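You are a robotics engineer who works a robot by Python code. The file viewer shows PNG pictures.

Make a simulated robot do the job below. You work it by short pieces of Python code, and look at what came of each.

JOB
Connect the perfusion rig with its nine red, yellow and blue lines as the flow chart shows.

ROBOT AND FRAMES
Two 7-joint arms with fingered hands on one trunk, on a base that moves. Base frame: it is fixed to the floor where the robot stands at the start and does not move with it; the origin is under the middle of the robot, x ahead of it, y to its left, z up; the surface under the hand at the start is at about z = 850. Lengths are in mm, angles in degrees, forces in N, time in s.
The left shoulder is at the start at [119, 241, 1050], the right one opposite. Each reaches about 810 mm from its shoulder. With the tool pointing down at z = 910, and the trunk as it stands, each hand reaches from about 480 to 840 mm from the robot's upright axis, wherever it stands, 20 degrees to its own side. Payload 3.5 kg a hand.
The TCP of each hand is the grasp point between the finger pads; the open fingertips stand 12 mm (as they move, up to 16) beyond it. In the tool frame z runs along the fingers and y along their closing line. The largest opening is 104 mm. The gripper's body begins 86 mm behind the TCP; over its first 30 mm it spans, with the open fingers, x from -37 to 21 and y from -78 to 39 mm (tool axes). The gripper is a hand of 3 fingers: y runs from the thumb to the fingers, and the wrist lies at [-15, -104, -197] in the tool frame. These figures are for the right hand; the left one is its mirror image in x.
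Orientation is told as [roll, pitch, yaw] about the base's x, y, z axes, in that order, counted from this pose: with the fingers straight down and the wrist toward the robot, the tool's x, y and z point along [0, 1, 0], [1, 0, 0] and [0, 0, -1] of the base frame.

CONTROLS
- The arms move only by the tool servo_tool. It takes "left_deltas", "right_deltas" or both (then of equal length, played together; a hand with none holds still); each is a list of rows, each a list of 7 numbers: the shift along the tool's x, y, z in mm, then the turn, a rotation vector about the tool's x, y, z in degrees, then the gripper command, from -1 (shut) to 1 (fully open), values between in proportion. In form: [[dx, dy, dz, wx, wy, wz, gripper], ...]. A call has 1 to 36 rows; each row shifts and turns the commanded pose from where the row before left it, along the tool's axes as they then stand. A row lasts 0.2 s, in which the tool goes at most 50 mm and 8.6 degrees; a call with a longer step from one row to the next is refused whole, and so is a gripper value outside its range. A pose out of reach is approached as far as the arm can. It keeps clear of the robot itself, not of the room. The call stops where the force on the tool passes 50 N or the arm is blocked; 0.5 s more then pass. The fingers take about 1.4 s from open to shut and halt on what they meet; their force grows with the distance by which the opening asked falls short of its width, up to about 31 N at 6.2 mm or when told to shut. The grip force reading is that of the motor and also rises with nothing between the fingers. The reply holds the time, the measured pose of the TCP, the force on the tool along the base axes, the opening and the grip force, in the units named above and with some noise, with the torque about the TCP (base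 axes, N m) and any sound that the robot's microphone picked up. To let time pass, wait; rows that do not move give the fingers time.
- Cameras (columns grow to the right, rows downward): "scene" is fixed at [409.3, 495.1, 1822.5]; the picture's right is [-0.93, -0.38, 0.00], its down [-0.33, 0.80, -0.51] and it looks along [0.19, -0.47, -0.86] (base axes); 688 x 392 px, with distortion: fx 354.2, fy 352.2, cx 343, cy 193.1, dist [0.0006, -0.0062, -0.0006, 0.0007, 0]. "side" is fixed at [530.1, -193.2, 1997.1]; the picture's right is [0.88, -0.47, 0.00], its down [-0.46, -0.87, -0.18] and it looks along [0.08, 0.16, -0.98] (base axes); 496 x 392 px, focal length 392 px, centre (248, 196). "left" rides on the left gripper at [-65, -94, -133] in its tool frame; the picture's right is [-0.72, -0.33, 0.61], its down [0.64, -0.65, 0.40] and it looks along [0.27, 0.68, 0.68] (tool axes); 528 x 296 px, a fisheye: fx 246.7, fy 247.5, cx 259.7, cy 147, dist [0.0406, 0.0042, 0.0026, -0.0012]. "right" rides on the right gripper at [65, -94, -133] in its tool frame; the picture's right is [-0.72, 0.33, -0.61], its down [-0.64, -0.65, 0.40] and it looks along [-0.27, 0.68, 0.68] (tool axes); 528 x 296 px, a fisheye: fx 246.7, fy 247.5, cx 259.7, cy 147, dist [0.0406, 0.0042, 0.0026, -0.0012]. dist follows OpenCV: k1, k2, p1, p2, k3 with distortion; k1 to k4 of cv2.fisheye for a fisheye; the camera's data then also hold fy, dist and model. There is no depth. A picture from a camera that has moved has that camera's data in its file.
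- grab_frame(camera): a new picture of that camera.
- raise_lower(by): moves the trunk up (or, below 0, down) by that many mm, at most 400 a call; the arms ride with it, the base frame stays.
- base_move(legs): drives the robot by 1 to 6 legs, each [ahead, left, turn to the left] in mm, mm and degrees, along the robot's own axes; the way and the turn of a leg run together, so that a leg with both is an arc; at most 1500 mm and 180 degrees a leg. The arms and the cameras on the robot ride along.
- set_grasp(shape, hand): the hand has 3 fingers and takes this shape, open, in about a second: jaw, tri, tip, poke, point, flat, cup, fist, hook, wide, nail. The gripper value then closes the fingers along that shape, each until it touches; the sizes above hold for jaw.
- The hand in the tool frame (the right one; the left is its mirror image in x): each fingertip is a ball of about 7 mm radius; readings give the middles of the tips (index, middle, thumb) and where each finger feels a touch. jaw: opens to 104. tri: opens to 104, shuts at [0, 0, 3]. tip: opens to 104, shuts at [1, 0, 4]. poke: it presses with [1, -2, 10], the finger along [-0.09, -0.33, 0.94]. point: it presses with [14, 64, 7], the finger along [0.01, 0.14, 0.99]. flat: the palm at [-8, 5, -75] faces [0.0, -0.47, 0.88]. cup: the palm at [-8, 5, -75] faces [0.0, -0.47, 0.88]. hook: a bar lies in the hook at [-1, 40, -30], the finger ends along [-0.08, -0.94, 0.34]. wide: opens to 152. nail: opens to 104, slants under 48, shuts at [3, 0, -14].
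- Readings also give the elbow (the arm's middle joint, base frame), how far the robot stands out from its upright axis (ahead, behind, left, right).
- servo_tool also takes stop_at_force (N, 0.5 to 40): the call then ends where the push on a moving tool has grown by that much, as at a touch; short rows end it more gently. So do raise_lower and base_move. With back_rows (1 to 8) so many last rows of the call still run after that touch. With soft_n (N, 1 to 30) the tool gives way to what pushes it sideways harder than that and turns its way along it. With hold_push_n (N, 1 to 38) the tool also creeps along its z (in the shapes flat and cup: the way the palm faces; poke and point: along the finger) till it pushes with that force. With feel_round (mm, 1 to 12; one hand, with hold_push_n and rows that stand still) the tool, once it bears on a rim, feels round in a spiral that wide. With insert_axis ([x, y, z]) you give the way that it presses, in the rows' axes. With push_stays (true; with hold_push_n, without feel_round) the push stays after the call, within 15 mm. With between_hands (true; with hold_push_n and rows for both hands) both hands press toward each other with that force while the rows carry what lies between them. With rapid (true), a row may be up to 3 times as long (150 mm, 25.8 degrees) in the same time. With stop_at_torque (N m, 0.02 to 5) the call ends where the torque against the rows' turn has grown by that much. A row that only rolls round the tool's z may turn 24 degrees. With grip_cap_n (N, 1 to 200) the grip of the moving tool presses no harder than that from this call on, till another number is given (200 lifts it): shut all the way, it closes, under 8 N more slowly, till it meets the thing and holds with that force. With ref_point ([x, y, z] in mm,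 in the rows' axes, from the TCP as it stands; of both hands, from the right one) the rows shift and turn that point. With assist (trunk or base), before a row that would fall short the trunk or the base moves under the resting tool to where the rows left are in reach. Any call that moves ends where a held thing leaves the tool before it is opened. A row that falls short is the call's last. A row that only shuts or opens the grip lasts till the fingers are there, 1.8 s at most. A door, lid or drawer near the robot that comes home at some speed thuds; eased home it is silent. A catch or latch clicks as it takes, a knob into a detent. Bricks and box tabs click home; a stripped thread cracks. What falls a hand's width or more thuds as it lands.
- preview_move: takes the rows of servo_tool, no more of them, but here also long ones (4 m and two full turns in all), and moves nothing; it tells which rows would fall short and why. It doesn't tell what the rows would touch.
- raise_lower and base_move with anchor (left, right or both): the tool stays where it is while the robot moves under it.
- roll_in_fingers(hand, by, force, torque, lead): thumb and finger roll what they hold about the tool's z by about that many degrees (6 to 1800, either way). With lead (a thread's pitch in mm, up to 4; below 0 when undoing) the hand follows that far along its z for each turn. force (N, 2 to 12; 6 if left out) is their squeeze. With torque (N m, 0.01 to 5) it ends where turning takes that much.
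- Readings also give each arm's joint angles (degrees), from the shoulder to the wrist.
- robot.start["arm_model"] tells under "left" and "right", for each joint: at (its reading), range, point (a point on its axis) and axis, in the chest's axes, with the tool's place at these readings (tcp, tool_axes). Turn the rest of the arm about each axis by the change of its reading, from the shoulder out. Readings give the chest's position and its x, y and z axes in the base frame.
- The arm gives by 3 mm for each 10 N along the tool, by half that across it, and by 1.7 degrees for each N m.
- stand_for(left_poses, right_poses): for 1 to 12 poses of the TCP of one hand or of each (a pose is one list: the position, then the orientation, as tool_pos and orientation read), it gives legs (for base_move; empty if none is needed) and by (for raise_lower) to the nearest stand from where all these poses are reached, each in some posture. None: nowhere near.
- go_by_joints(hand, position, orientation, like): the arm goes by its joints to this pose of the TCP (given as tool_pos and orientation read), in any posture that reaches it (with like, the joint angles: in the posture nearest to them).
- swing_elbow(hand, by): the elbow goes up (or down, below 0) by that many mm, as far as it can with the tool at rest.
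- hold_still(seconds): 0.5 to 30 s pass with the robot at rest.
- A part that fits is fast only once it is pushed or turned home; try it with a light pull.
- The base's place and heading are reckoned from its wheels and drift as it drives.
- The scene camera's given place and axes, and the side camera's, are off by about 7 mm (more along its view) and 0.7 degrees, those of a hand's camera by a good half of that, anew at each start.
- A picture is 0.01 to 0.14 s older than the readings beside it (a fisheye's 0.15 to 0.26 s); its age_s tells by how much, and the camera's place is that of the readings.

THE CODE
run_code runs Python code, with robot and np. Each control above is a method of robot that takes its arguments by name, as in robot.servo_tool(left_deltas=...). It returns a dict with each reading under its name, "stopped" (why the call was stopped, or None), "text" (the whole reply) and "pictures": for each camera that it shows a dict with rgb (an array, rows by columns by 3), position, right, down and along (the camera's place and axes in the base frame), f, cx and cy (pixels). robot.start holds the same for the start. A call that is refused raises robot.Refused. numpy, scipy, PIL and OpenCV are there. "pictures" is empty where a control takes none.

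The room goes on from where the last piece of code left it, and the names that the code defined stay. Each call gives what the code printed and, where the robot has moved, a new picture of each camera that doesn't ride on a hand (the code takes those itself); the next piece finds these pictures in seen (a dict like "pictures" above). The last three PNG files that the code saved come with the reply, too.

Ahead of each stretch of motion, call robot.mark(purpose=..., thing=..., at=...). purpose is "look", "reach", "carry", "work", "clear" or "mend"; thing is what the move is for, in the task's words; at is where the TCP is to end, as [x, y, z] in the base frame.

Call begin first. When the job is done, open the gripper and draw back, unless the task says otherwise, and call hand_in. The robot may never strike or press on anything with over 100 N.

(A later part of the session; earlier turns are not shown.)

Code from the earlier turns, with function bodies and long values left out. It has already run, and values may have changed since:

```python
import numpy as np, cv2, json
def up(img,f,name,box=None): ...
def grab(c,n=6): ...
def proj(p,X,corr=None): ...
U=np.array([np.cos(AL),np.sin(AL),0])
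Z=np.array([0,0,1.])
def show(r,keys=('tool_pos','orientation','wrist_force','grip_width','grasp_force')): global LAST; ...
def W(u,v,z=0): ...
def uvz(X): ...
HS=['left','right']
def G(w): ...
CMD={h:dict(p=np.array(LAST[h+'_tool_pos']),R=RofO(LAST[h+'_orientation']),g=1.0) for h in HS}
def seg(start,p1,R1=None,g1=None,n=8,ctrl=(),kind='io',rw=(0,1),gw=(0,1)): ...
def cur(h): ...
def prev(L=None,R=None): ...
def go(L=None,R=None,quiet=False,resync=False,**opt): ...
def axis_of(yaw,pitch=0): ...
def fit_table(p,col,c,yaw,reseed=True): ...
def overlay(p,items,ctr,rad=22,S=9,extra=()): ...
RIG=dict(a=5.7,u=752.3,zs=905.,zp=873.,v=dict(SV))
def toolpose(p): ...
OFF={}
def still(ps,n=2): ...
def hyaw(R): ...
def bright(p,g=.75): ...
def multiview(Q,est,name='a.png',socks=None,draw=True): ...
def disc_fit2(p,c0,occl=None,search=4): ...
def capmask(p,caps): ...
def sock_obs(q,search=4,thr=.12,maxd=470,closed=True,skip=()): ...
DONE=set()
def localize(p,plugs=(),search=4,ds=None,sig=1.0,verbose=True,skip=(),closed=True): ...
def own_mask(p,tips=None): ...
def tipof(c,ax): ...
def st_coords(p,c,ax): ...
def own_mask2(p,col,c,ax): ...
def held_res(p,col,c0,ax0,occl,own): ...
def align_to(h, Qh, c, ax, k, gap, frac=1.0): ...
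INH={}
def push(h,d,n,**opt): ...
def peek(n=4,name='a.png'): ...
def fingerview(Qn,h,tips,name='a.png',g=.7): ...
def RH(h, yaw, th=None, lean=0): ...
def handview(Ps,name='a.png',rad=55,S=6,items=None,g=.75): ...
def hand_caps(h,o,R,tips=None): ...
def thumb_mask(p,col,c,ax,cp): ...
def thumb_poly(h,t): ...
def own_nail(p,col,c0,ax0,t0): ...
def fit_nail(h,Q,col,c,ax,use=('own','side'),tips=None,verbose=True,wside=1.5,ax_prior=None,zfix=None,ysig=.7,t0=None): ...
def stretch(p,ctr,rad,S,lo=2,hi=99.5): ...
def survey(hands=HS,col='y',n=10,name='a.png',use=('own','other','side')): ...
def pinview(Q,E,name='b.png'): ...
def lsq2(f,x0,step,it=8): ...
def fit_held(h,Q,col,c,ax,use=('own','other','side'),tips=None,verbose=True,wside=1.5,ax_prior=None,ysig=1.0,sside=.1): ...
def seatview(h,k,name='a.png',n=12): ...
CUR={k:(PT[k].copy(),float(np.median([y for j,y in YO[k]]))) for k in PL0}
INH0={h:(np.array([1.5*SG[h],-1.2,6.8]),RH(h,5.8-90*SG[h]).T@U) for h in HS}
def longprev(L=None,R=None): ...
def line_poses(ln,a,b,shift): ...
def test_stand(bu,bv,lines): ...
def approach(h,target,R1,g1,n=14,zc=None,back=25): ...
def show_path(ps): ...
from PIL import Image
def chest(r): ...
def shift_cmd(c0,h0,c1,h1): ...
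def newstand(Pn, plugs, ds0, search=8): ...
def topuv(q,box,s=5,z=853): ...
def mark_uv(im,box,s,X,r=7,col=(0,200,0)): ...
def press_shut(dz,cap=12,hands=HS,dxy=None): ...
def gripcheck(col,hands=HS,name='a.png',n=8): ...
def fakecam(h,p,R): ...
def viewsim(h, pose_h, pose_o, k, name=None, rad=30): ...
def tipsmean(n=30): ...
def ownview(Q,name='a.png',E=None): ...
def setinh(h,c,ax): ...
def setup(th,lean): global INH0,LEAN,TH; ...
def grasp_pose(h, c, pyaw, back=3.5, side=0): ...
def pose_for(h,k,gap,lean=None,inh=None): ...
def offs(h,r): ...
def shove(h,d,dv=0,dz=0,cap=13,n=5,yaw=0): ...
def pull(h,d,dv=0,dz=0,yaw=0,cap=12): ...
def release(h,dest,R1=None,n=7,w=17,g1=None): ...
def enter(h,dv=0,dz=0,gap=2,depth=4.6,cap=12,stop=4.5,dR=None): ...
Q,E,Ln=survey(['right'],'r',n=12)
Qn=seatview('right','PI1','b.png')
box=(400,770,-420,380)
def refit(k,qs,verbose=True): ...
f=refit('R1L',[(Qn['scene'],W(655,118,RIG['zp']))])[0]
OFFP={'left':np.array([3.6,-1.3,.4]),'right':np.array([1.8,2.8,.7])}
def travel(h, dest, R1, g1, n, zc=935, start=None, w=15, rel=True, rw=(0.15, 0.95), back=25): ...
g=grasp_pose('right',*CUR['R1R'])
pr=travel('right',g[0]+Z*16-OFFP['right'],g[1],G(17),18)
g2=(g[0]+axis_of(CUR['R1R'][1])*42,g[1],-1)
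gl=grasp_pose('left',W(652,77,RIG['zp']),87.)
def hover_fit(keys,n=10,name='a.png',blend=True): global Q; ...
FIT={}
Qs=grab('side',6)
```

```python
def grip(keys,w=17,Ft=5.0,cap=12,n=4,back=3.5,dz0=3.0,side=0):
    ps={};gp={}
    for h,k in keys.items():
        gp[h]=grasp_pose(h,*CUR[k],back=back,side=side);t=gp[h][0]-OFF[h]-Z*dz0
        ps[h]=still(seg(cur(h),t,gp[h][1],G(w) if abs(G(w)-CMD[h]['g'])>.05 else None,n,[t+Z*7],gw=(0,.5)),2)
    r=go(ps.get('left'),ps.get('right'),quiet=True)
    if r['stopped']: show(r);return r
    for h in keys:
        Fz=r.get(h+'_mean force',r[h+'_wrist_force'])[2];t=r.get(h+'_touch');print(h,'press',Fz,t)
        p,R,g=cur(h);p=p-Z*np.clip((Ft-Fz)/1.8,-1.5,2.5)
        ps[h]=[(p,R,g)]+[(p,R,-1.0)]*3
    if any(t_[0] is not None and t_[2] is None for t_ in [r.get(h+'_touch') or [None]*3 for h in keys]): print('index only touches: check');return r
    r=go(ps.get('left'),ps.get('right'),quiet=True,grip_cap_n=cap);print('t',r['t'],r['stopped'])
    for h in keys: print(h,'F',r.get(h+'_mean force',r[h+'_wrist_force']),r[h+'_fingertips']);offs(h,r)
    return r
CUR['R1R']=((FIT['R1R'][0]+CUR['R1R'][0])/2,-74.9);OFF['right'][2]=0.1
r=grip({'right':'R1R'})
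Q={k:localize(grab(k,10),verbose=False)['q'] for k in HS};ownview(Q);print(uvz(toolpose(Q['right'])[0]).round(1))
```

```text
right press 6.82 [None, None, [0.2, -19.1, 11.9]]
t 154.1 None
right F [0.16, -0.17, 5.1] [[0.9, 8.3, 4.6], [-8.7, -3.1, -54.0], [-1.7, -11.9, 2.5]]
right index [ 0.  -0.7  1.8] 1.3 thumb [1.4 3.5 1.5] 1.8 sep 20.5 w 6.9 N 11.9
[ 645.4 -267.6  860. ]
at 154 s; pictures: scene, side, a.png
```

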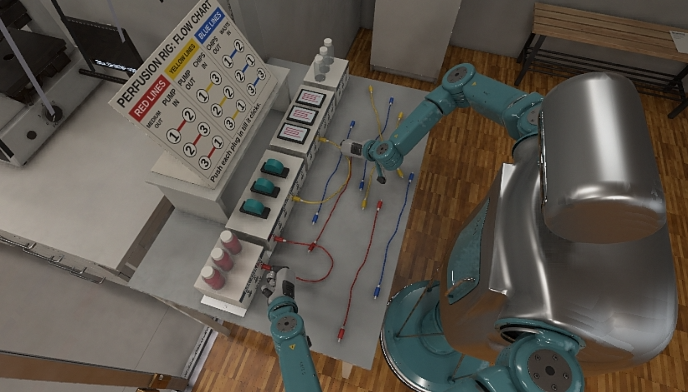

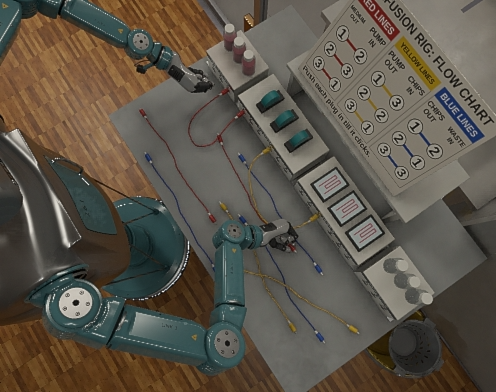

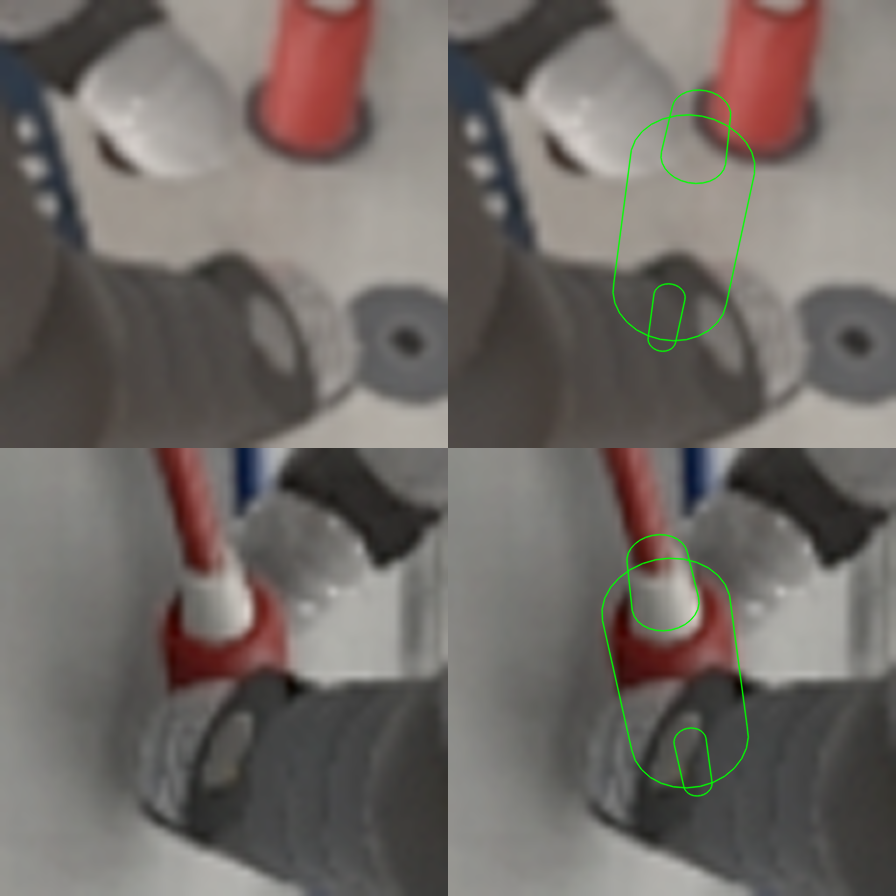

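```python
OFF['left']=np.array([3.3,-2.5,0.3])
CUR['R1L']=(W(650.5,76,RIG['zp']),87.);gl=grasp_pose('left',*CUR['R1L'])
robot.mark(purpose='reach',thing='red line: draw its left plug free and reach for it',at=list(map(float,gl[0])))
p0=CMD['right']['p'];pr=seg(cur('right'),p0+W(-4,-42,11),None,None,8,[p0+Z*3,p0+W(0,-4,12)])
pl=travel('left',gl[0]+Z*18-OFFP['left'],gl[1],G(17),15,zc=928,rel=False,rw=(.02,.95),back=35)
show_path(pl);_=prev(still(pl),still(pr))
r=go(still(pl),still(pr));offs('right',r)
Qs=grab('side',8);Qc=grab('scene',8)
hover_fit({'left':'R1L'})
Image.fromarray(np.vstack([topuv(q,(500,770,-420,380),1.8,856) for q in (Qs,Qc)])).save('b.png')
```

```text
[[706, 267, 926, -83], [699, 259, 928, -78], [692, 248, 929, -73], [684, 233, 929, -67], [677, 214, 929, -60], [670, 192, 928, -53], [664, 169, 926, -46], [658, 146, 922, -39], [654, 124, 918, -31], [651, 106, 912, -24], [649, 92, 905, -17], [648, 82, 898, -12], [647, 76, 890, -6], [647, 73, 884, -3], [647, 72, 878, -3]]
left_deltas 17 max step 24.1 7.5
right_deltas 17 max step 10.3 0.0
every row is in reach
left fingertips at the last pose, as now bent (base frame): [[650.0, 136.0, 876.0], [626.0, 107.0, 918.0], [619.0, 137.0, 875.0]]
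right fingertips at the last pose, as now bent (base frame): [[678.0, -244.0, 866.0], [654.0, -215.0, 913.0], [658.0, -250.0, 867.0]]
t 157.6 stopped: None
  left [[635.7, 133.4, 878.7], [45.0, -4.3, -3.7], [-0.2, 0.0, -0.3], 16.7, 0.0]
  right [[668.5, -243.2, 869.5], [-44.6, -4.5, 15.0], [0.3, 0.3, -0.7], 8.1, 5.7]
  extra {'left_mean force': [0.14, -0.01, 0.19], 'right_mean force': [0.09, 0.36, -0.17], 'right_touch': [[0.6, 5.3, 3.8], None, [-1.0, -7.5, 2.2]], "left joints allow a turn about the tool's z of": [90.0, 0.0], "right joints allow a turn about the tool's z of": [160.0, -220.0]}
right index [-0.7 -4.3  0.2] -0.0 thumb [ 0.8  6.  -0.3] -0.1 sep 23.3 w 8.1 N 5.7
left dv [-0.92 -1.84 -0.17 -0.02  0.01  0.01] {'M1': [0.11, 0.12, 0.25], 'PI3': [-0.16, 0.02, 0.25], 'PO2': [0.03, -0.04, 0.14]}
left R1L moved [-4.8  2.2  0. ] yaw 91.6 was 87.0 e 1.95 off [ 1.4 -4.1 -0.7]
at 158 s; pictures: scene, side, a.png, b.png
```

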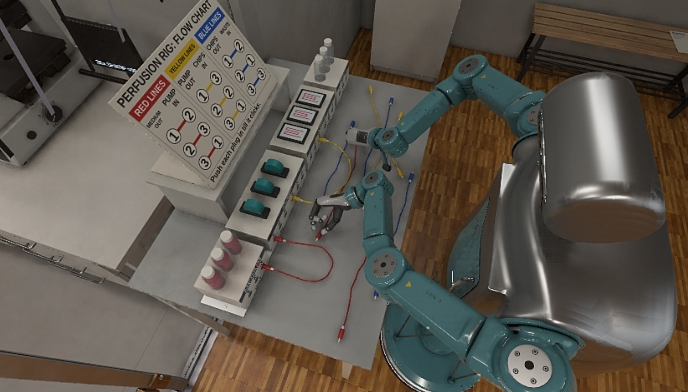

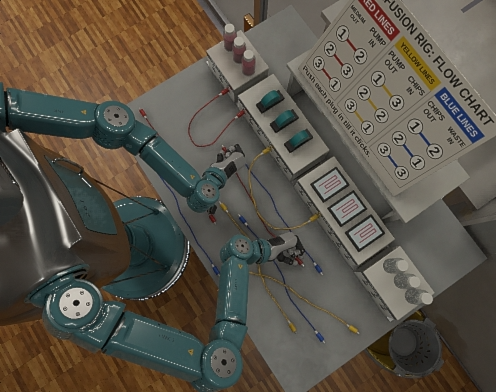

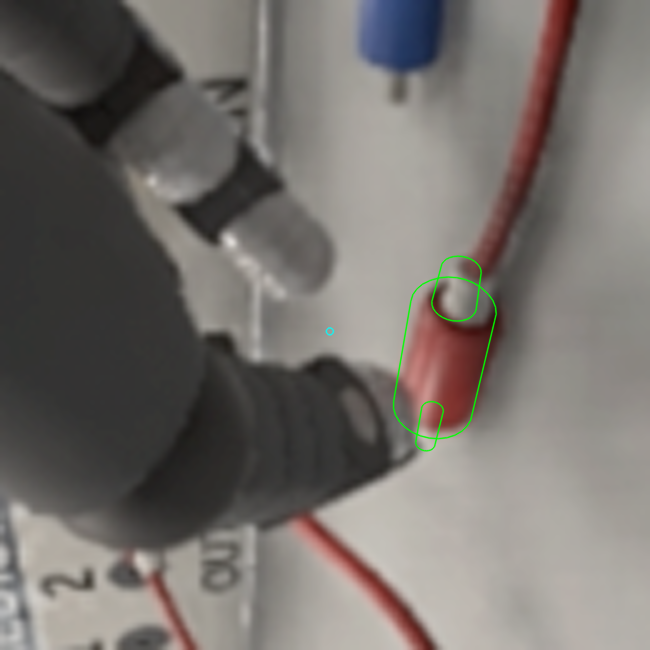

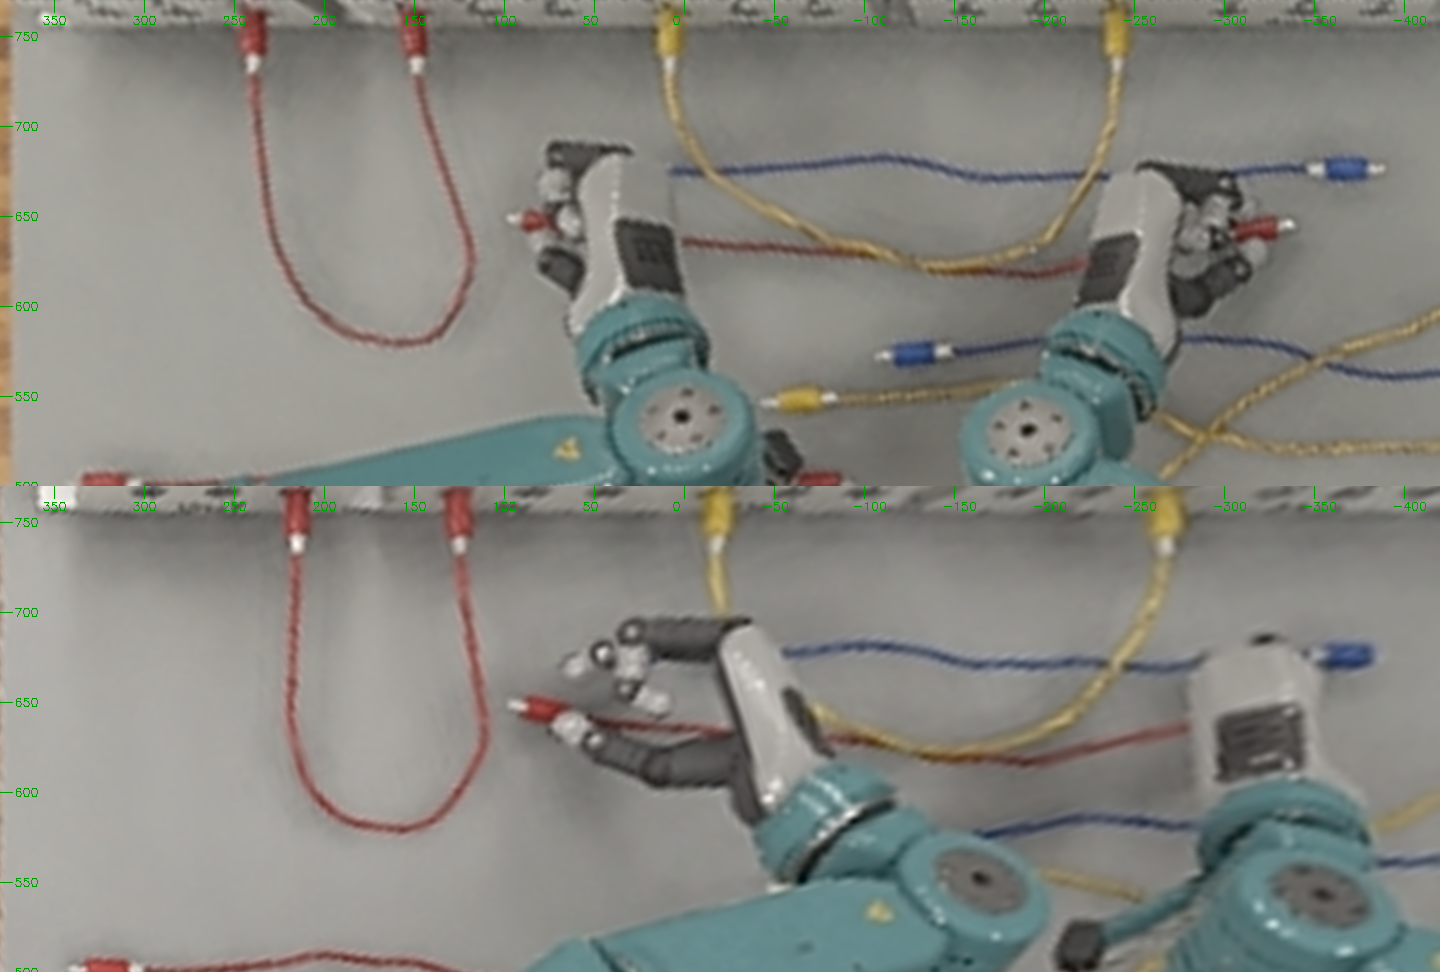

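```python
k='R1L';CUR[k]=(W(646.5,78,RIG['zp']),84.)
fs=refit(k,[(Q['left'],None),(Qs,None),(Qc,None)])
Q2=localize(Q['left'] if False else grab('left',10),skip=('M1',))['q'];print((toolpose(Q2)[0]-CMD['left']['p']).round(1));fs+=refit(k,[(Q2,None)])
rr=[]
for q,rad in ((Q2,30),(Qs,12),(Qc,12)):
    rr.append(cv2.resize(overlay(bright(q),[(CUR[k][0],axis_of(CUR[k][1]))],proj(q,CUR[k][0]),rad,int(240/rad)),(480,480)))
Image.fromarray(np.hstack(rr)).save('a.png')
```

```text
R1L left [644.1  76.2 856.6] 86.3 1.58
R1L side [646.2  77.  856.6] 87.6 0.85
R1L scene [645.1  77.6 856.6] 78.0 1.21
left dv [-0.64 -1.61 -0.22  0.02  0.01 -0.03] {'PI3': [-0.08, 0.14, 0.25], 'PO2': [0.02, -0.05, 0.13]}
[ 1.8 -4.  -0.7]
R1L left [644.6  76.3 856.6] 85.8 1.53
at 158 s; pictures: a.png
```

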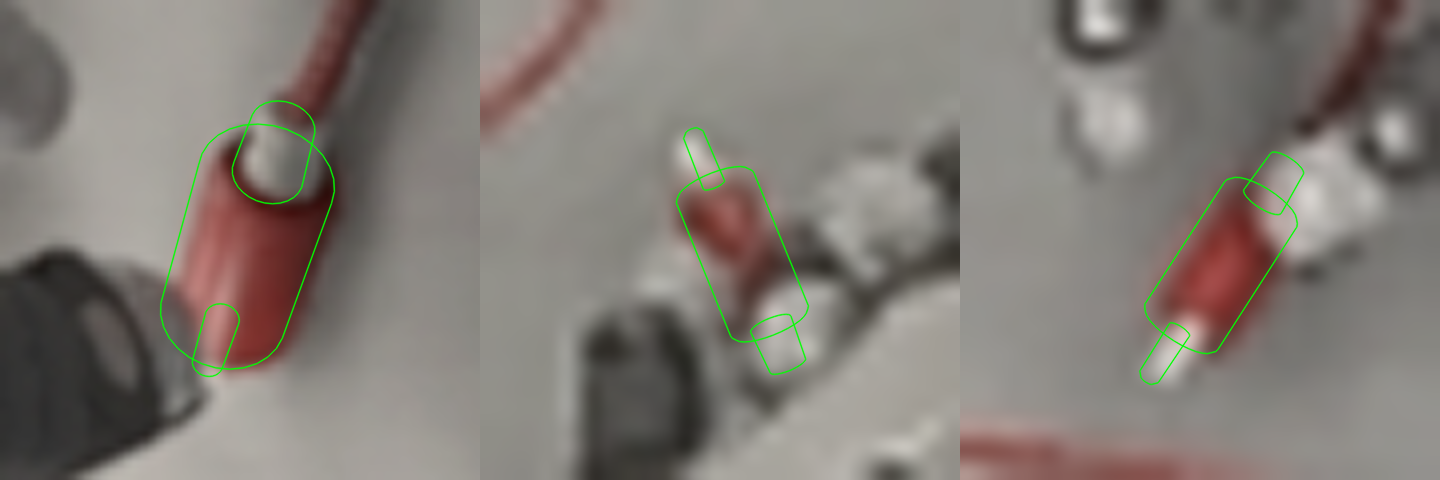

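```python
CUR[k]=(W(645,76.7,RIG['zp']),85.5);OFF['left']=np.array([2.0,-3.7,0.0])
robot.mark(purpose='reach',thing='red line, left plug',at=list(map(float,grasp_pose('left',*CUR[k])[0])))
r=grip({'left':'R1L'},dz0=3.0)
Q={k:localize(grab(k,10),verbose=False)['q'] for k in HS};ownview(Q);print(uvz(toolpose(Q['left'])[0]).round(1))
```

```text
left press 6.45 [None, None, [-0.4, -18.7, 12.3]]
t 161.0 None
left F [0.19, 0.33, 5.19] [[-1.7, 9.5, 3.2], [9.6, -4.0, -53.3], [1.6, -12.3, 2.7]]
left index [ 0.2 -2.6  3.9] 2.8 thumb [-0.3  5.1 -0.4] -0.5 sep 22.1 w 6.6 N 12.1
[645.3  69.8 860.4]
at 161 s; pictures: scene, side, a.png
```

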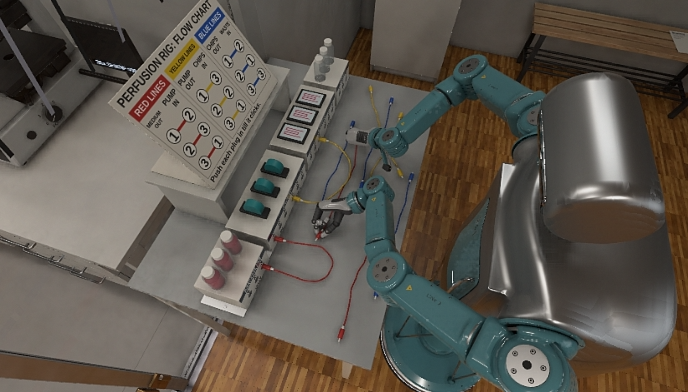

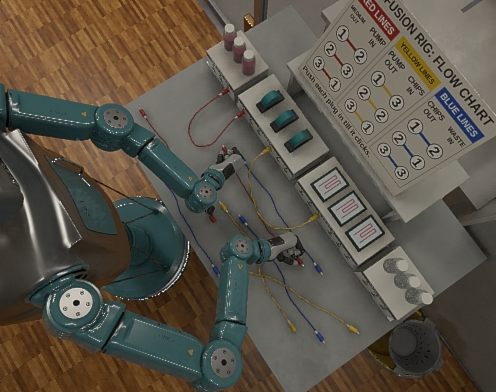

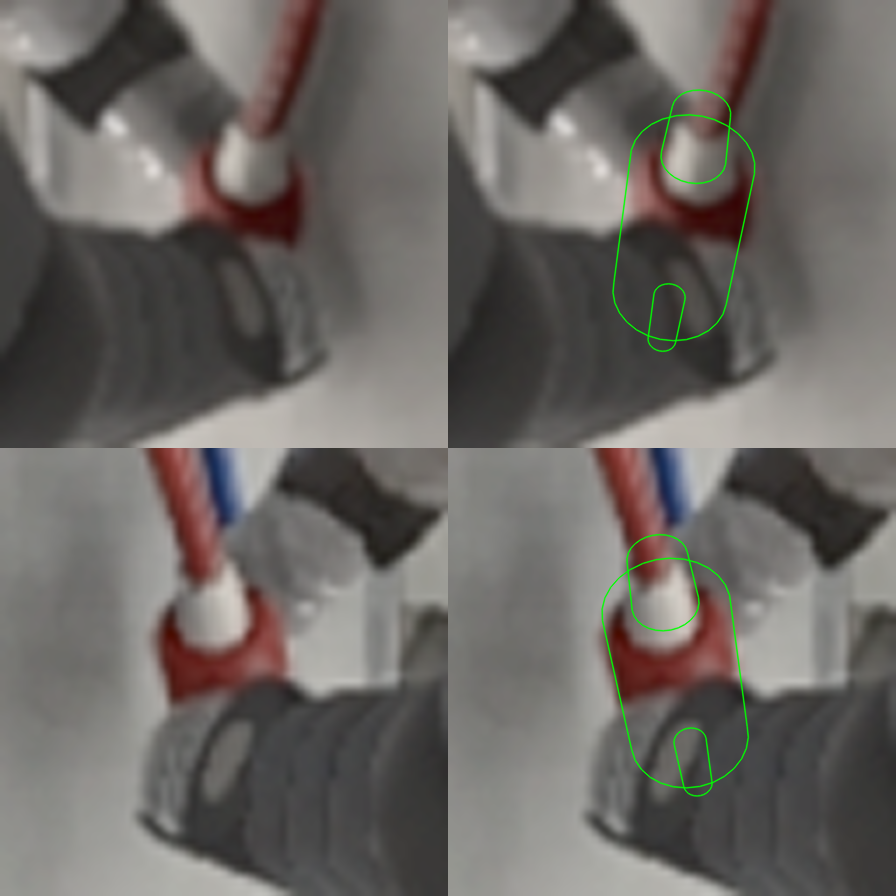

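```python
TG={'left':'M2','right':'PI3'}
for h in HS: INH[h]=(INH0[h][0]+INH0[h][1]*1.0+[0,-.5,0],INH0[h][1])
OFFS={'left':np.array([3.2,-2.6,.4]),'right':np.array([4.0,0.0,1.0])}
pL=pose_for('left','M2',8,lean=-10);pR=pose_for('right','PI3',8)
pl=seg(cur('left'),pL[0]-OFFS['left'],pL[1],None,21,[W(642,70,888),W(555,75,885),W(570,170,965),W(660,268,920),pL[0]-OFFS['left']+W(-25,0,0)],'io',(.2,.95))
pr=seg(cur('right'),pR[0]-OFFS['right'],pR[1],None,21,[W(630,-312,885),W(550,-305,885),W(565,-150,975),W(655,62,930),pR[0]-OFFS['right']+W(-25,0,0)],'io',(.2,.95))
show_path(pl);show_path(pr);print([int(np.linalg.norm(a[0]-b[0])) for a,b in zip(pl,pr)]);_=prev(still(pl),still(pr))
ims=[viewsim('left',pL,pR,'M2'),viewsim('right',pR,pL,'PI3')];Image.fromarray(np.hstack(ims)).save('a.png')
```

```text
[[642, 74, 863, -4], [639, 74, 868, -4], [633, 75, 873, -4], [626, 77, 878, -4], [618, 82, 884, -4], [609, 90, 891, -8], [603, 103, 899, -14], [599, 119, 906, -20], [600, 138, 913, -27], [605, 159, 917, -33], [614, 182, 920, -40], [627, 203, 921, -46], [641, 222, 918, -52], [655, 238, 915, -58], [669, 250, 910, -64], [682, 258, 905, -70], [692, 263, 901, -75], [701, 266, 898, -79], [708, 267, 896, -83], [713, 267, 895, -84], [717, 267, 895, -84]]
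[[638, -312, 872, 15], [633, -311, 875, 15], [627, -309, 878, 15], [619, -304, 882, 15], [611, -294, 887, 15], [602, -279, 894, 19], [596, -257, 901, 25], [593, -228, 909, 31], [594, -193, 917, 38], [600, -153, 922, 44], [609, -110, 926, 51], [622, -69, 926, 57], [637, -32, 924, 64], [652, 0, 919, 70], [667, 24, 914, 76], [680, 41, 908, 81], [691, 51, 903, 86], [699, 56, 899, 91], [706, 59, 896, 95], [712, 59, 895, 96], [716, 59, 894, 96]]
[386, 385, 383, 380, 376, 369, 359, 346, 330, 311, 291, 272, 253, 238, 226, 217, 212, 209, 208, 207, 207]
left_deltas 23 max step 24.7 6.5
right_deltas 23 max step 43.5 6.6
every row is in reach
left fingertips at the last pose, as now bent (base frame): [[690.0, 324.0, 893.0], [654.0, 343.0, 938.0], [689.0, 347.0, 892.0]]
right fingertips at the last pose, as now bent (base frame): [[708.0, 143.0, 893.0], [673.0, 124.0, 943.0], [711.0, 121.0, 894.0]]
px [290.  91.] dist 353.0 dir [ 0.5   0.86 -0.13]
px [240.  87.] dist 355.0 dir [ 0.5  -0.86 -0.1 ]
at 161 s; pictures: scene, side, a.png
```

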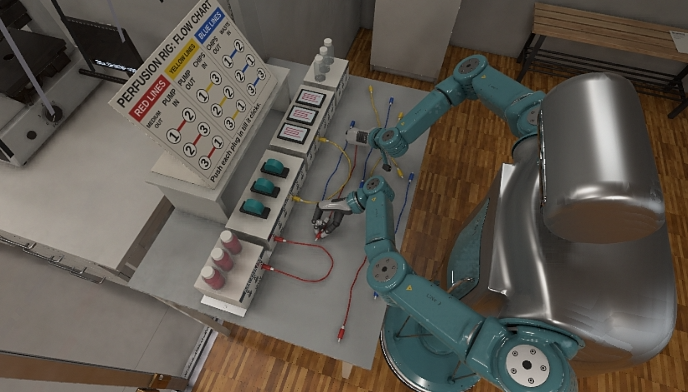

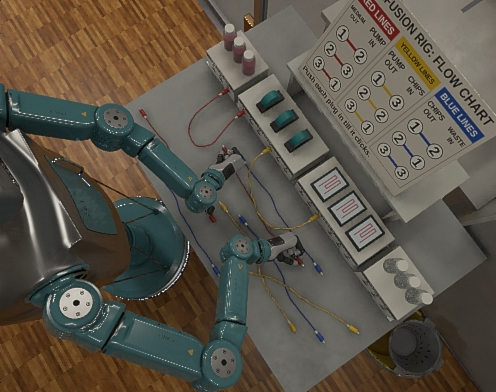

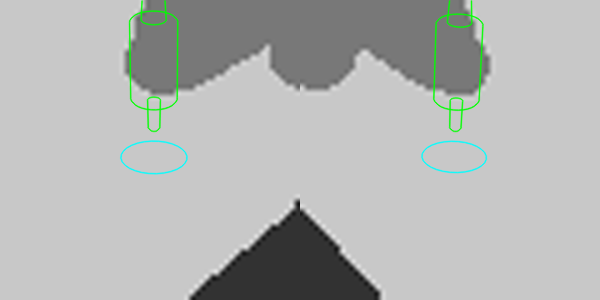

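```python
pRw=pR[0]+W(-8,-5,20)
pl=seg(cur('left'),pL[0]-OFFS['left'],pL[1],None,21,[W(642,70,888),W(555,75,885),W(575,170,990),W(660,268,930),pL[0]-OFFS['left']+W(-25,0,0)],'io',(.2,.95))
pr=seg(cur('right'),pRw-OFFS['right'],pR[1],None,21,[W(630,-312,885),W(550,-305,885),W(570,-150,1000),W(655,55,945),pRw-OFFS['right']+W(-20,0,4)],'io',(.2,.95))
robot.mark(purpose='carry',thing='red line to MEDIUM OUT 2 and PUMP IN 3',at=list(map(float,pL[0])))
r=go(still(pl),still(pr));offs('left',r);offs('right',r)
Q,E,Ln=survey(['left'],'r',n=14);pinview(Q,E);ownview(Q,'c.png',E)
```

```text
t 165.8 stopped: None
  left [[687.1, 334.2, 894.4], [44.8, -10.1, -84.6], [0.1, 0.5, -0.4], 6.2, 5.5]
  right [[700.0, 127.3, 916.6], [-44.9, -4.8, 95.6], [-0.4, -0.2, 0.8], 9.6, 5.1]
  extra {'left_mean force': [-0.05, 0.23, -0.04], 'left_touch': [[-0.2, 5.0, 3.5], None, [1.5, -6.8, 2.6]], 'right_mean force': [0.49, -0.05, 0.31], 'right_touch': [[-0.3, 4.2, 2.5], None, [-1.2, -7.0, 3.6]], "left joints allow a turn about the tool's z of": [230.0, -90.0], "right joints allow a turn about the tool's z of": [110.0, -30.0]}
left index [ 1.5 -4.5  0.3] -0.0 thumb [ 0.6  6.1 -1. ] -2.2 sep 22.6 w 6.2 N 5.5
right index [-1.  -4.5 -1. ] -1.0 thumb [0.8 6.5 1.4] 1.0 sep 22.4 w 9.6 N 5.1
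left dv [-0.22 -0.91 -0.54 -0.02  0.02 -0.02] {'M1': [0.01, -0.02, 0.14], 'PI3': [-0.01, 0.01, 0.12]}
nothing seen
left rigid prediction [-4.8 -2.5 -1.8]
left in tool [ 0.  -2.3 10.3] yaw -3.8 pitch 6.1 tips above axis 5.1 along -4.7 e 2.2 shifts [-2.78 -0.71 -0.35  0.01 -0.15 -0.41]
   tip-socket M2 [-4.3 -2.2 -3.3] off [ 6.6 -4.5 -1.3]
at 166 s; pictures: scene, side, a.png, b.png, c.png
```

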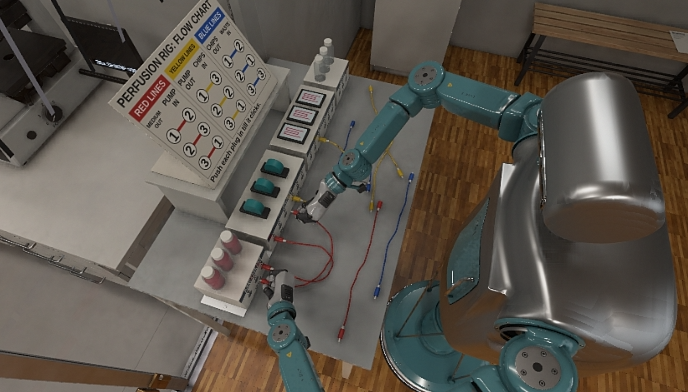

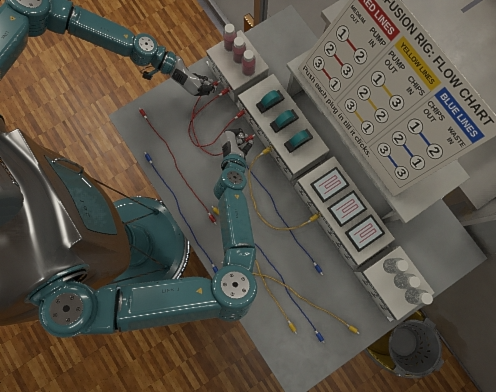

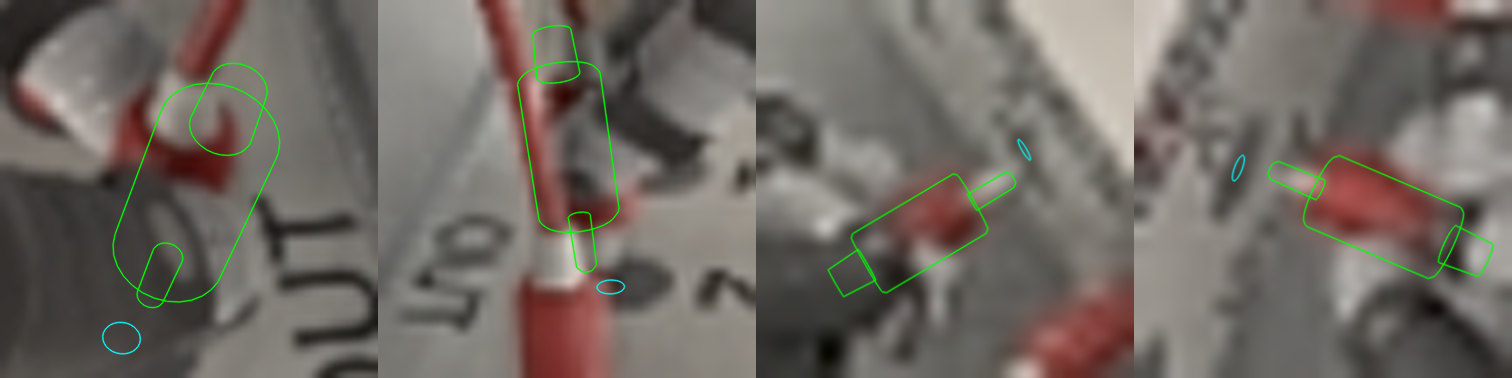

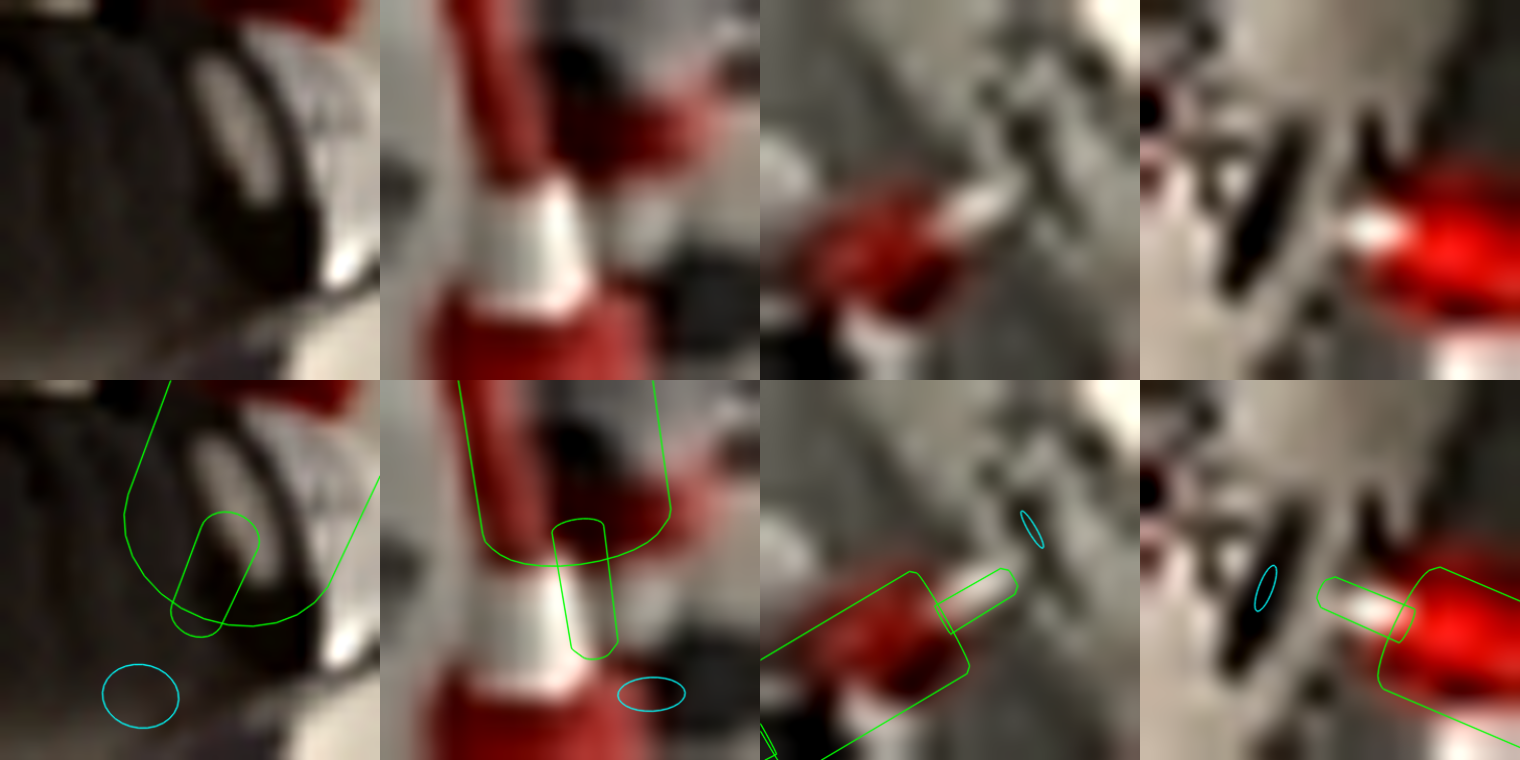

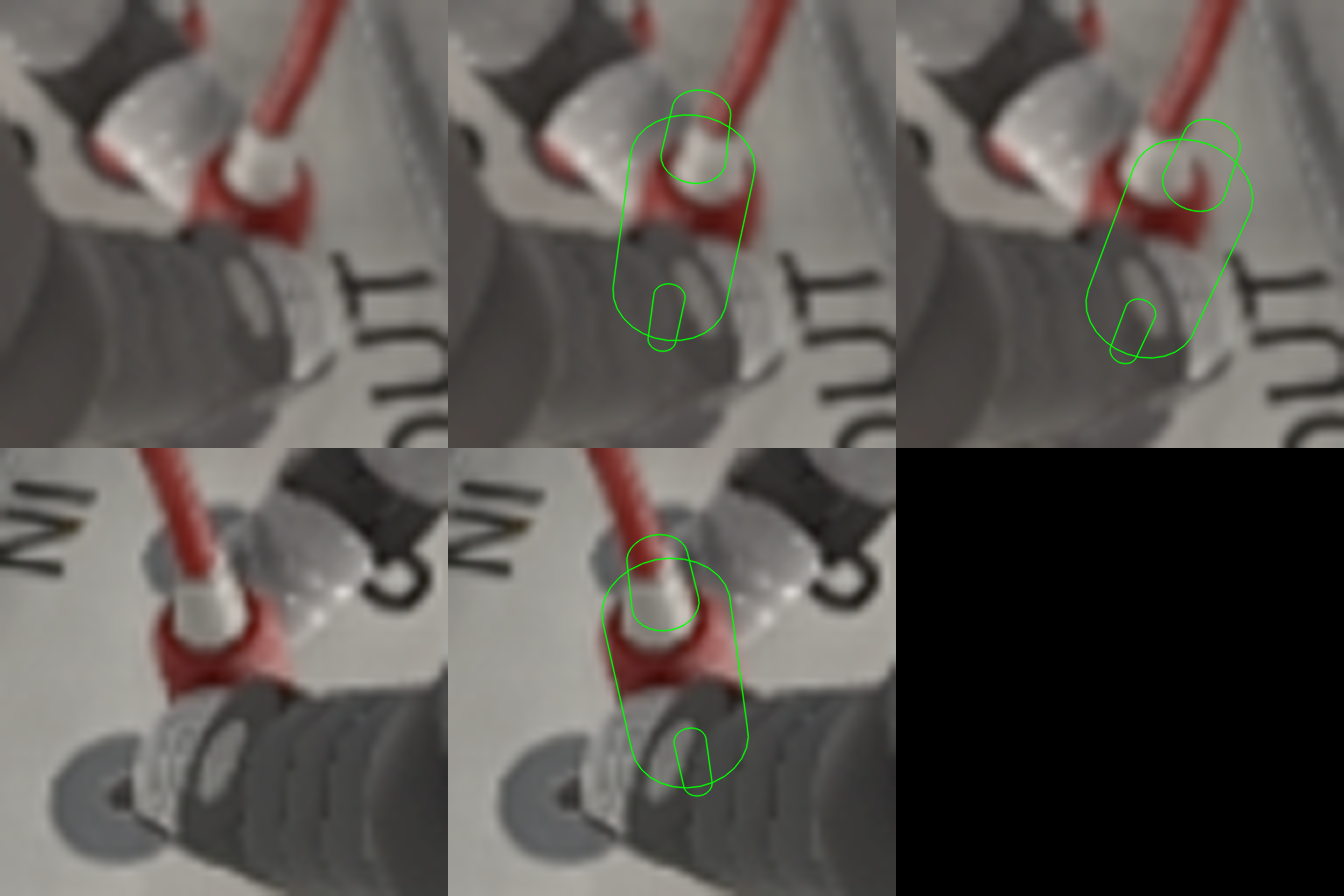

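```python
up(bright(Q['right'])['rgb'],5,'a.png',(140,20,440,230))
up(bright(Q['left'])['rgb'],5,'b.png',(140,20,440,296))
```

```text
at 166 s; pictures: a.png, b.png
```

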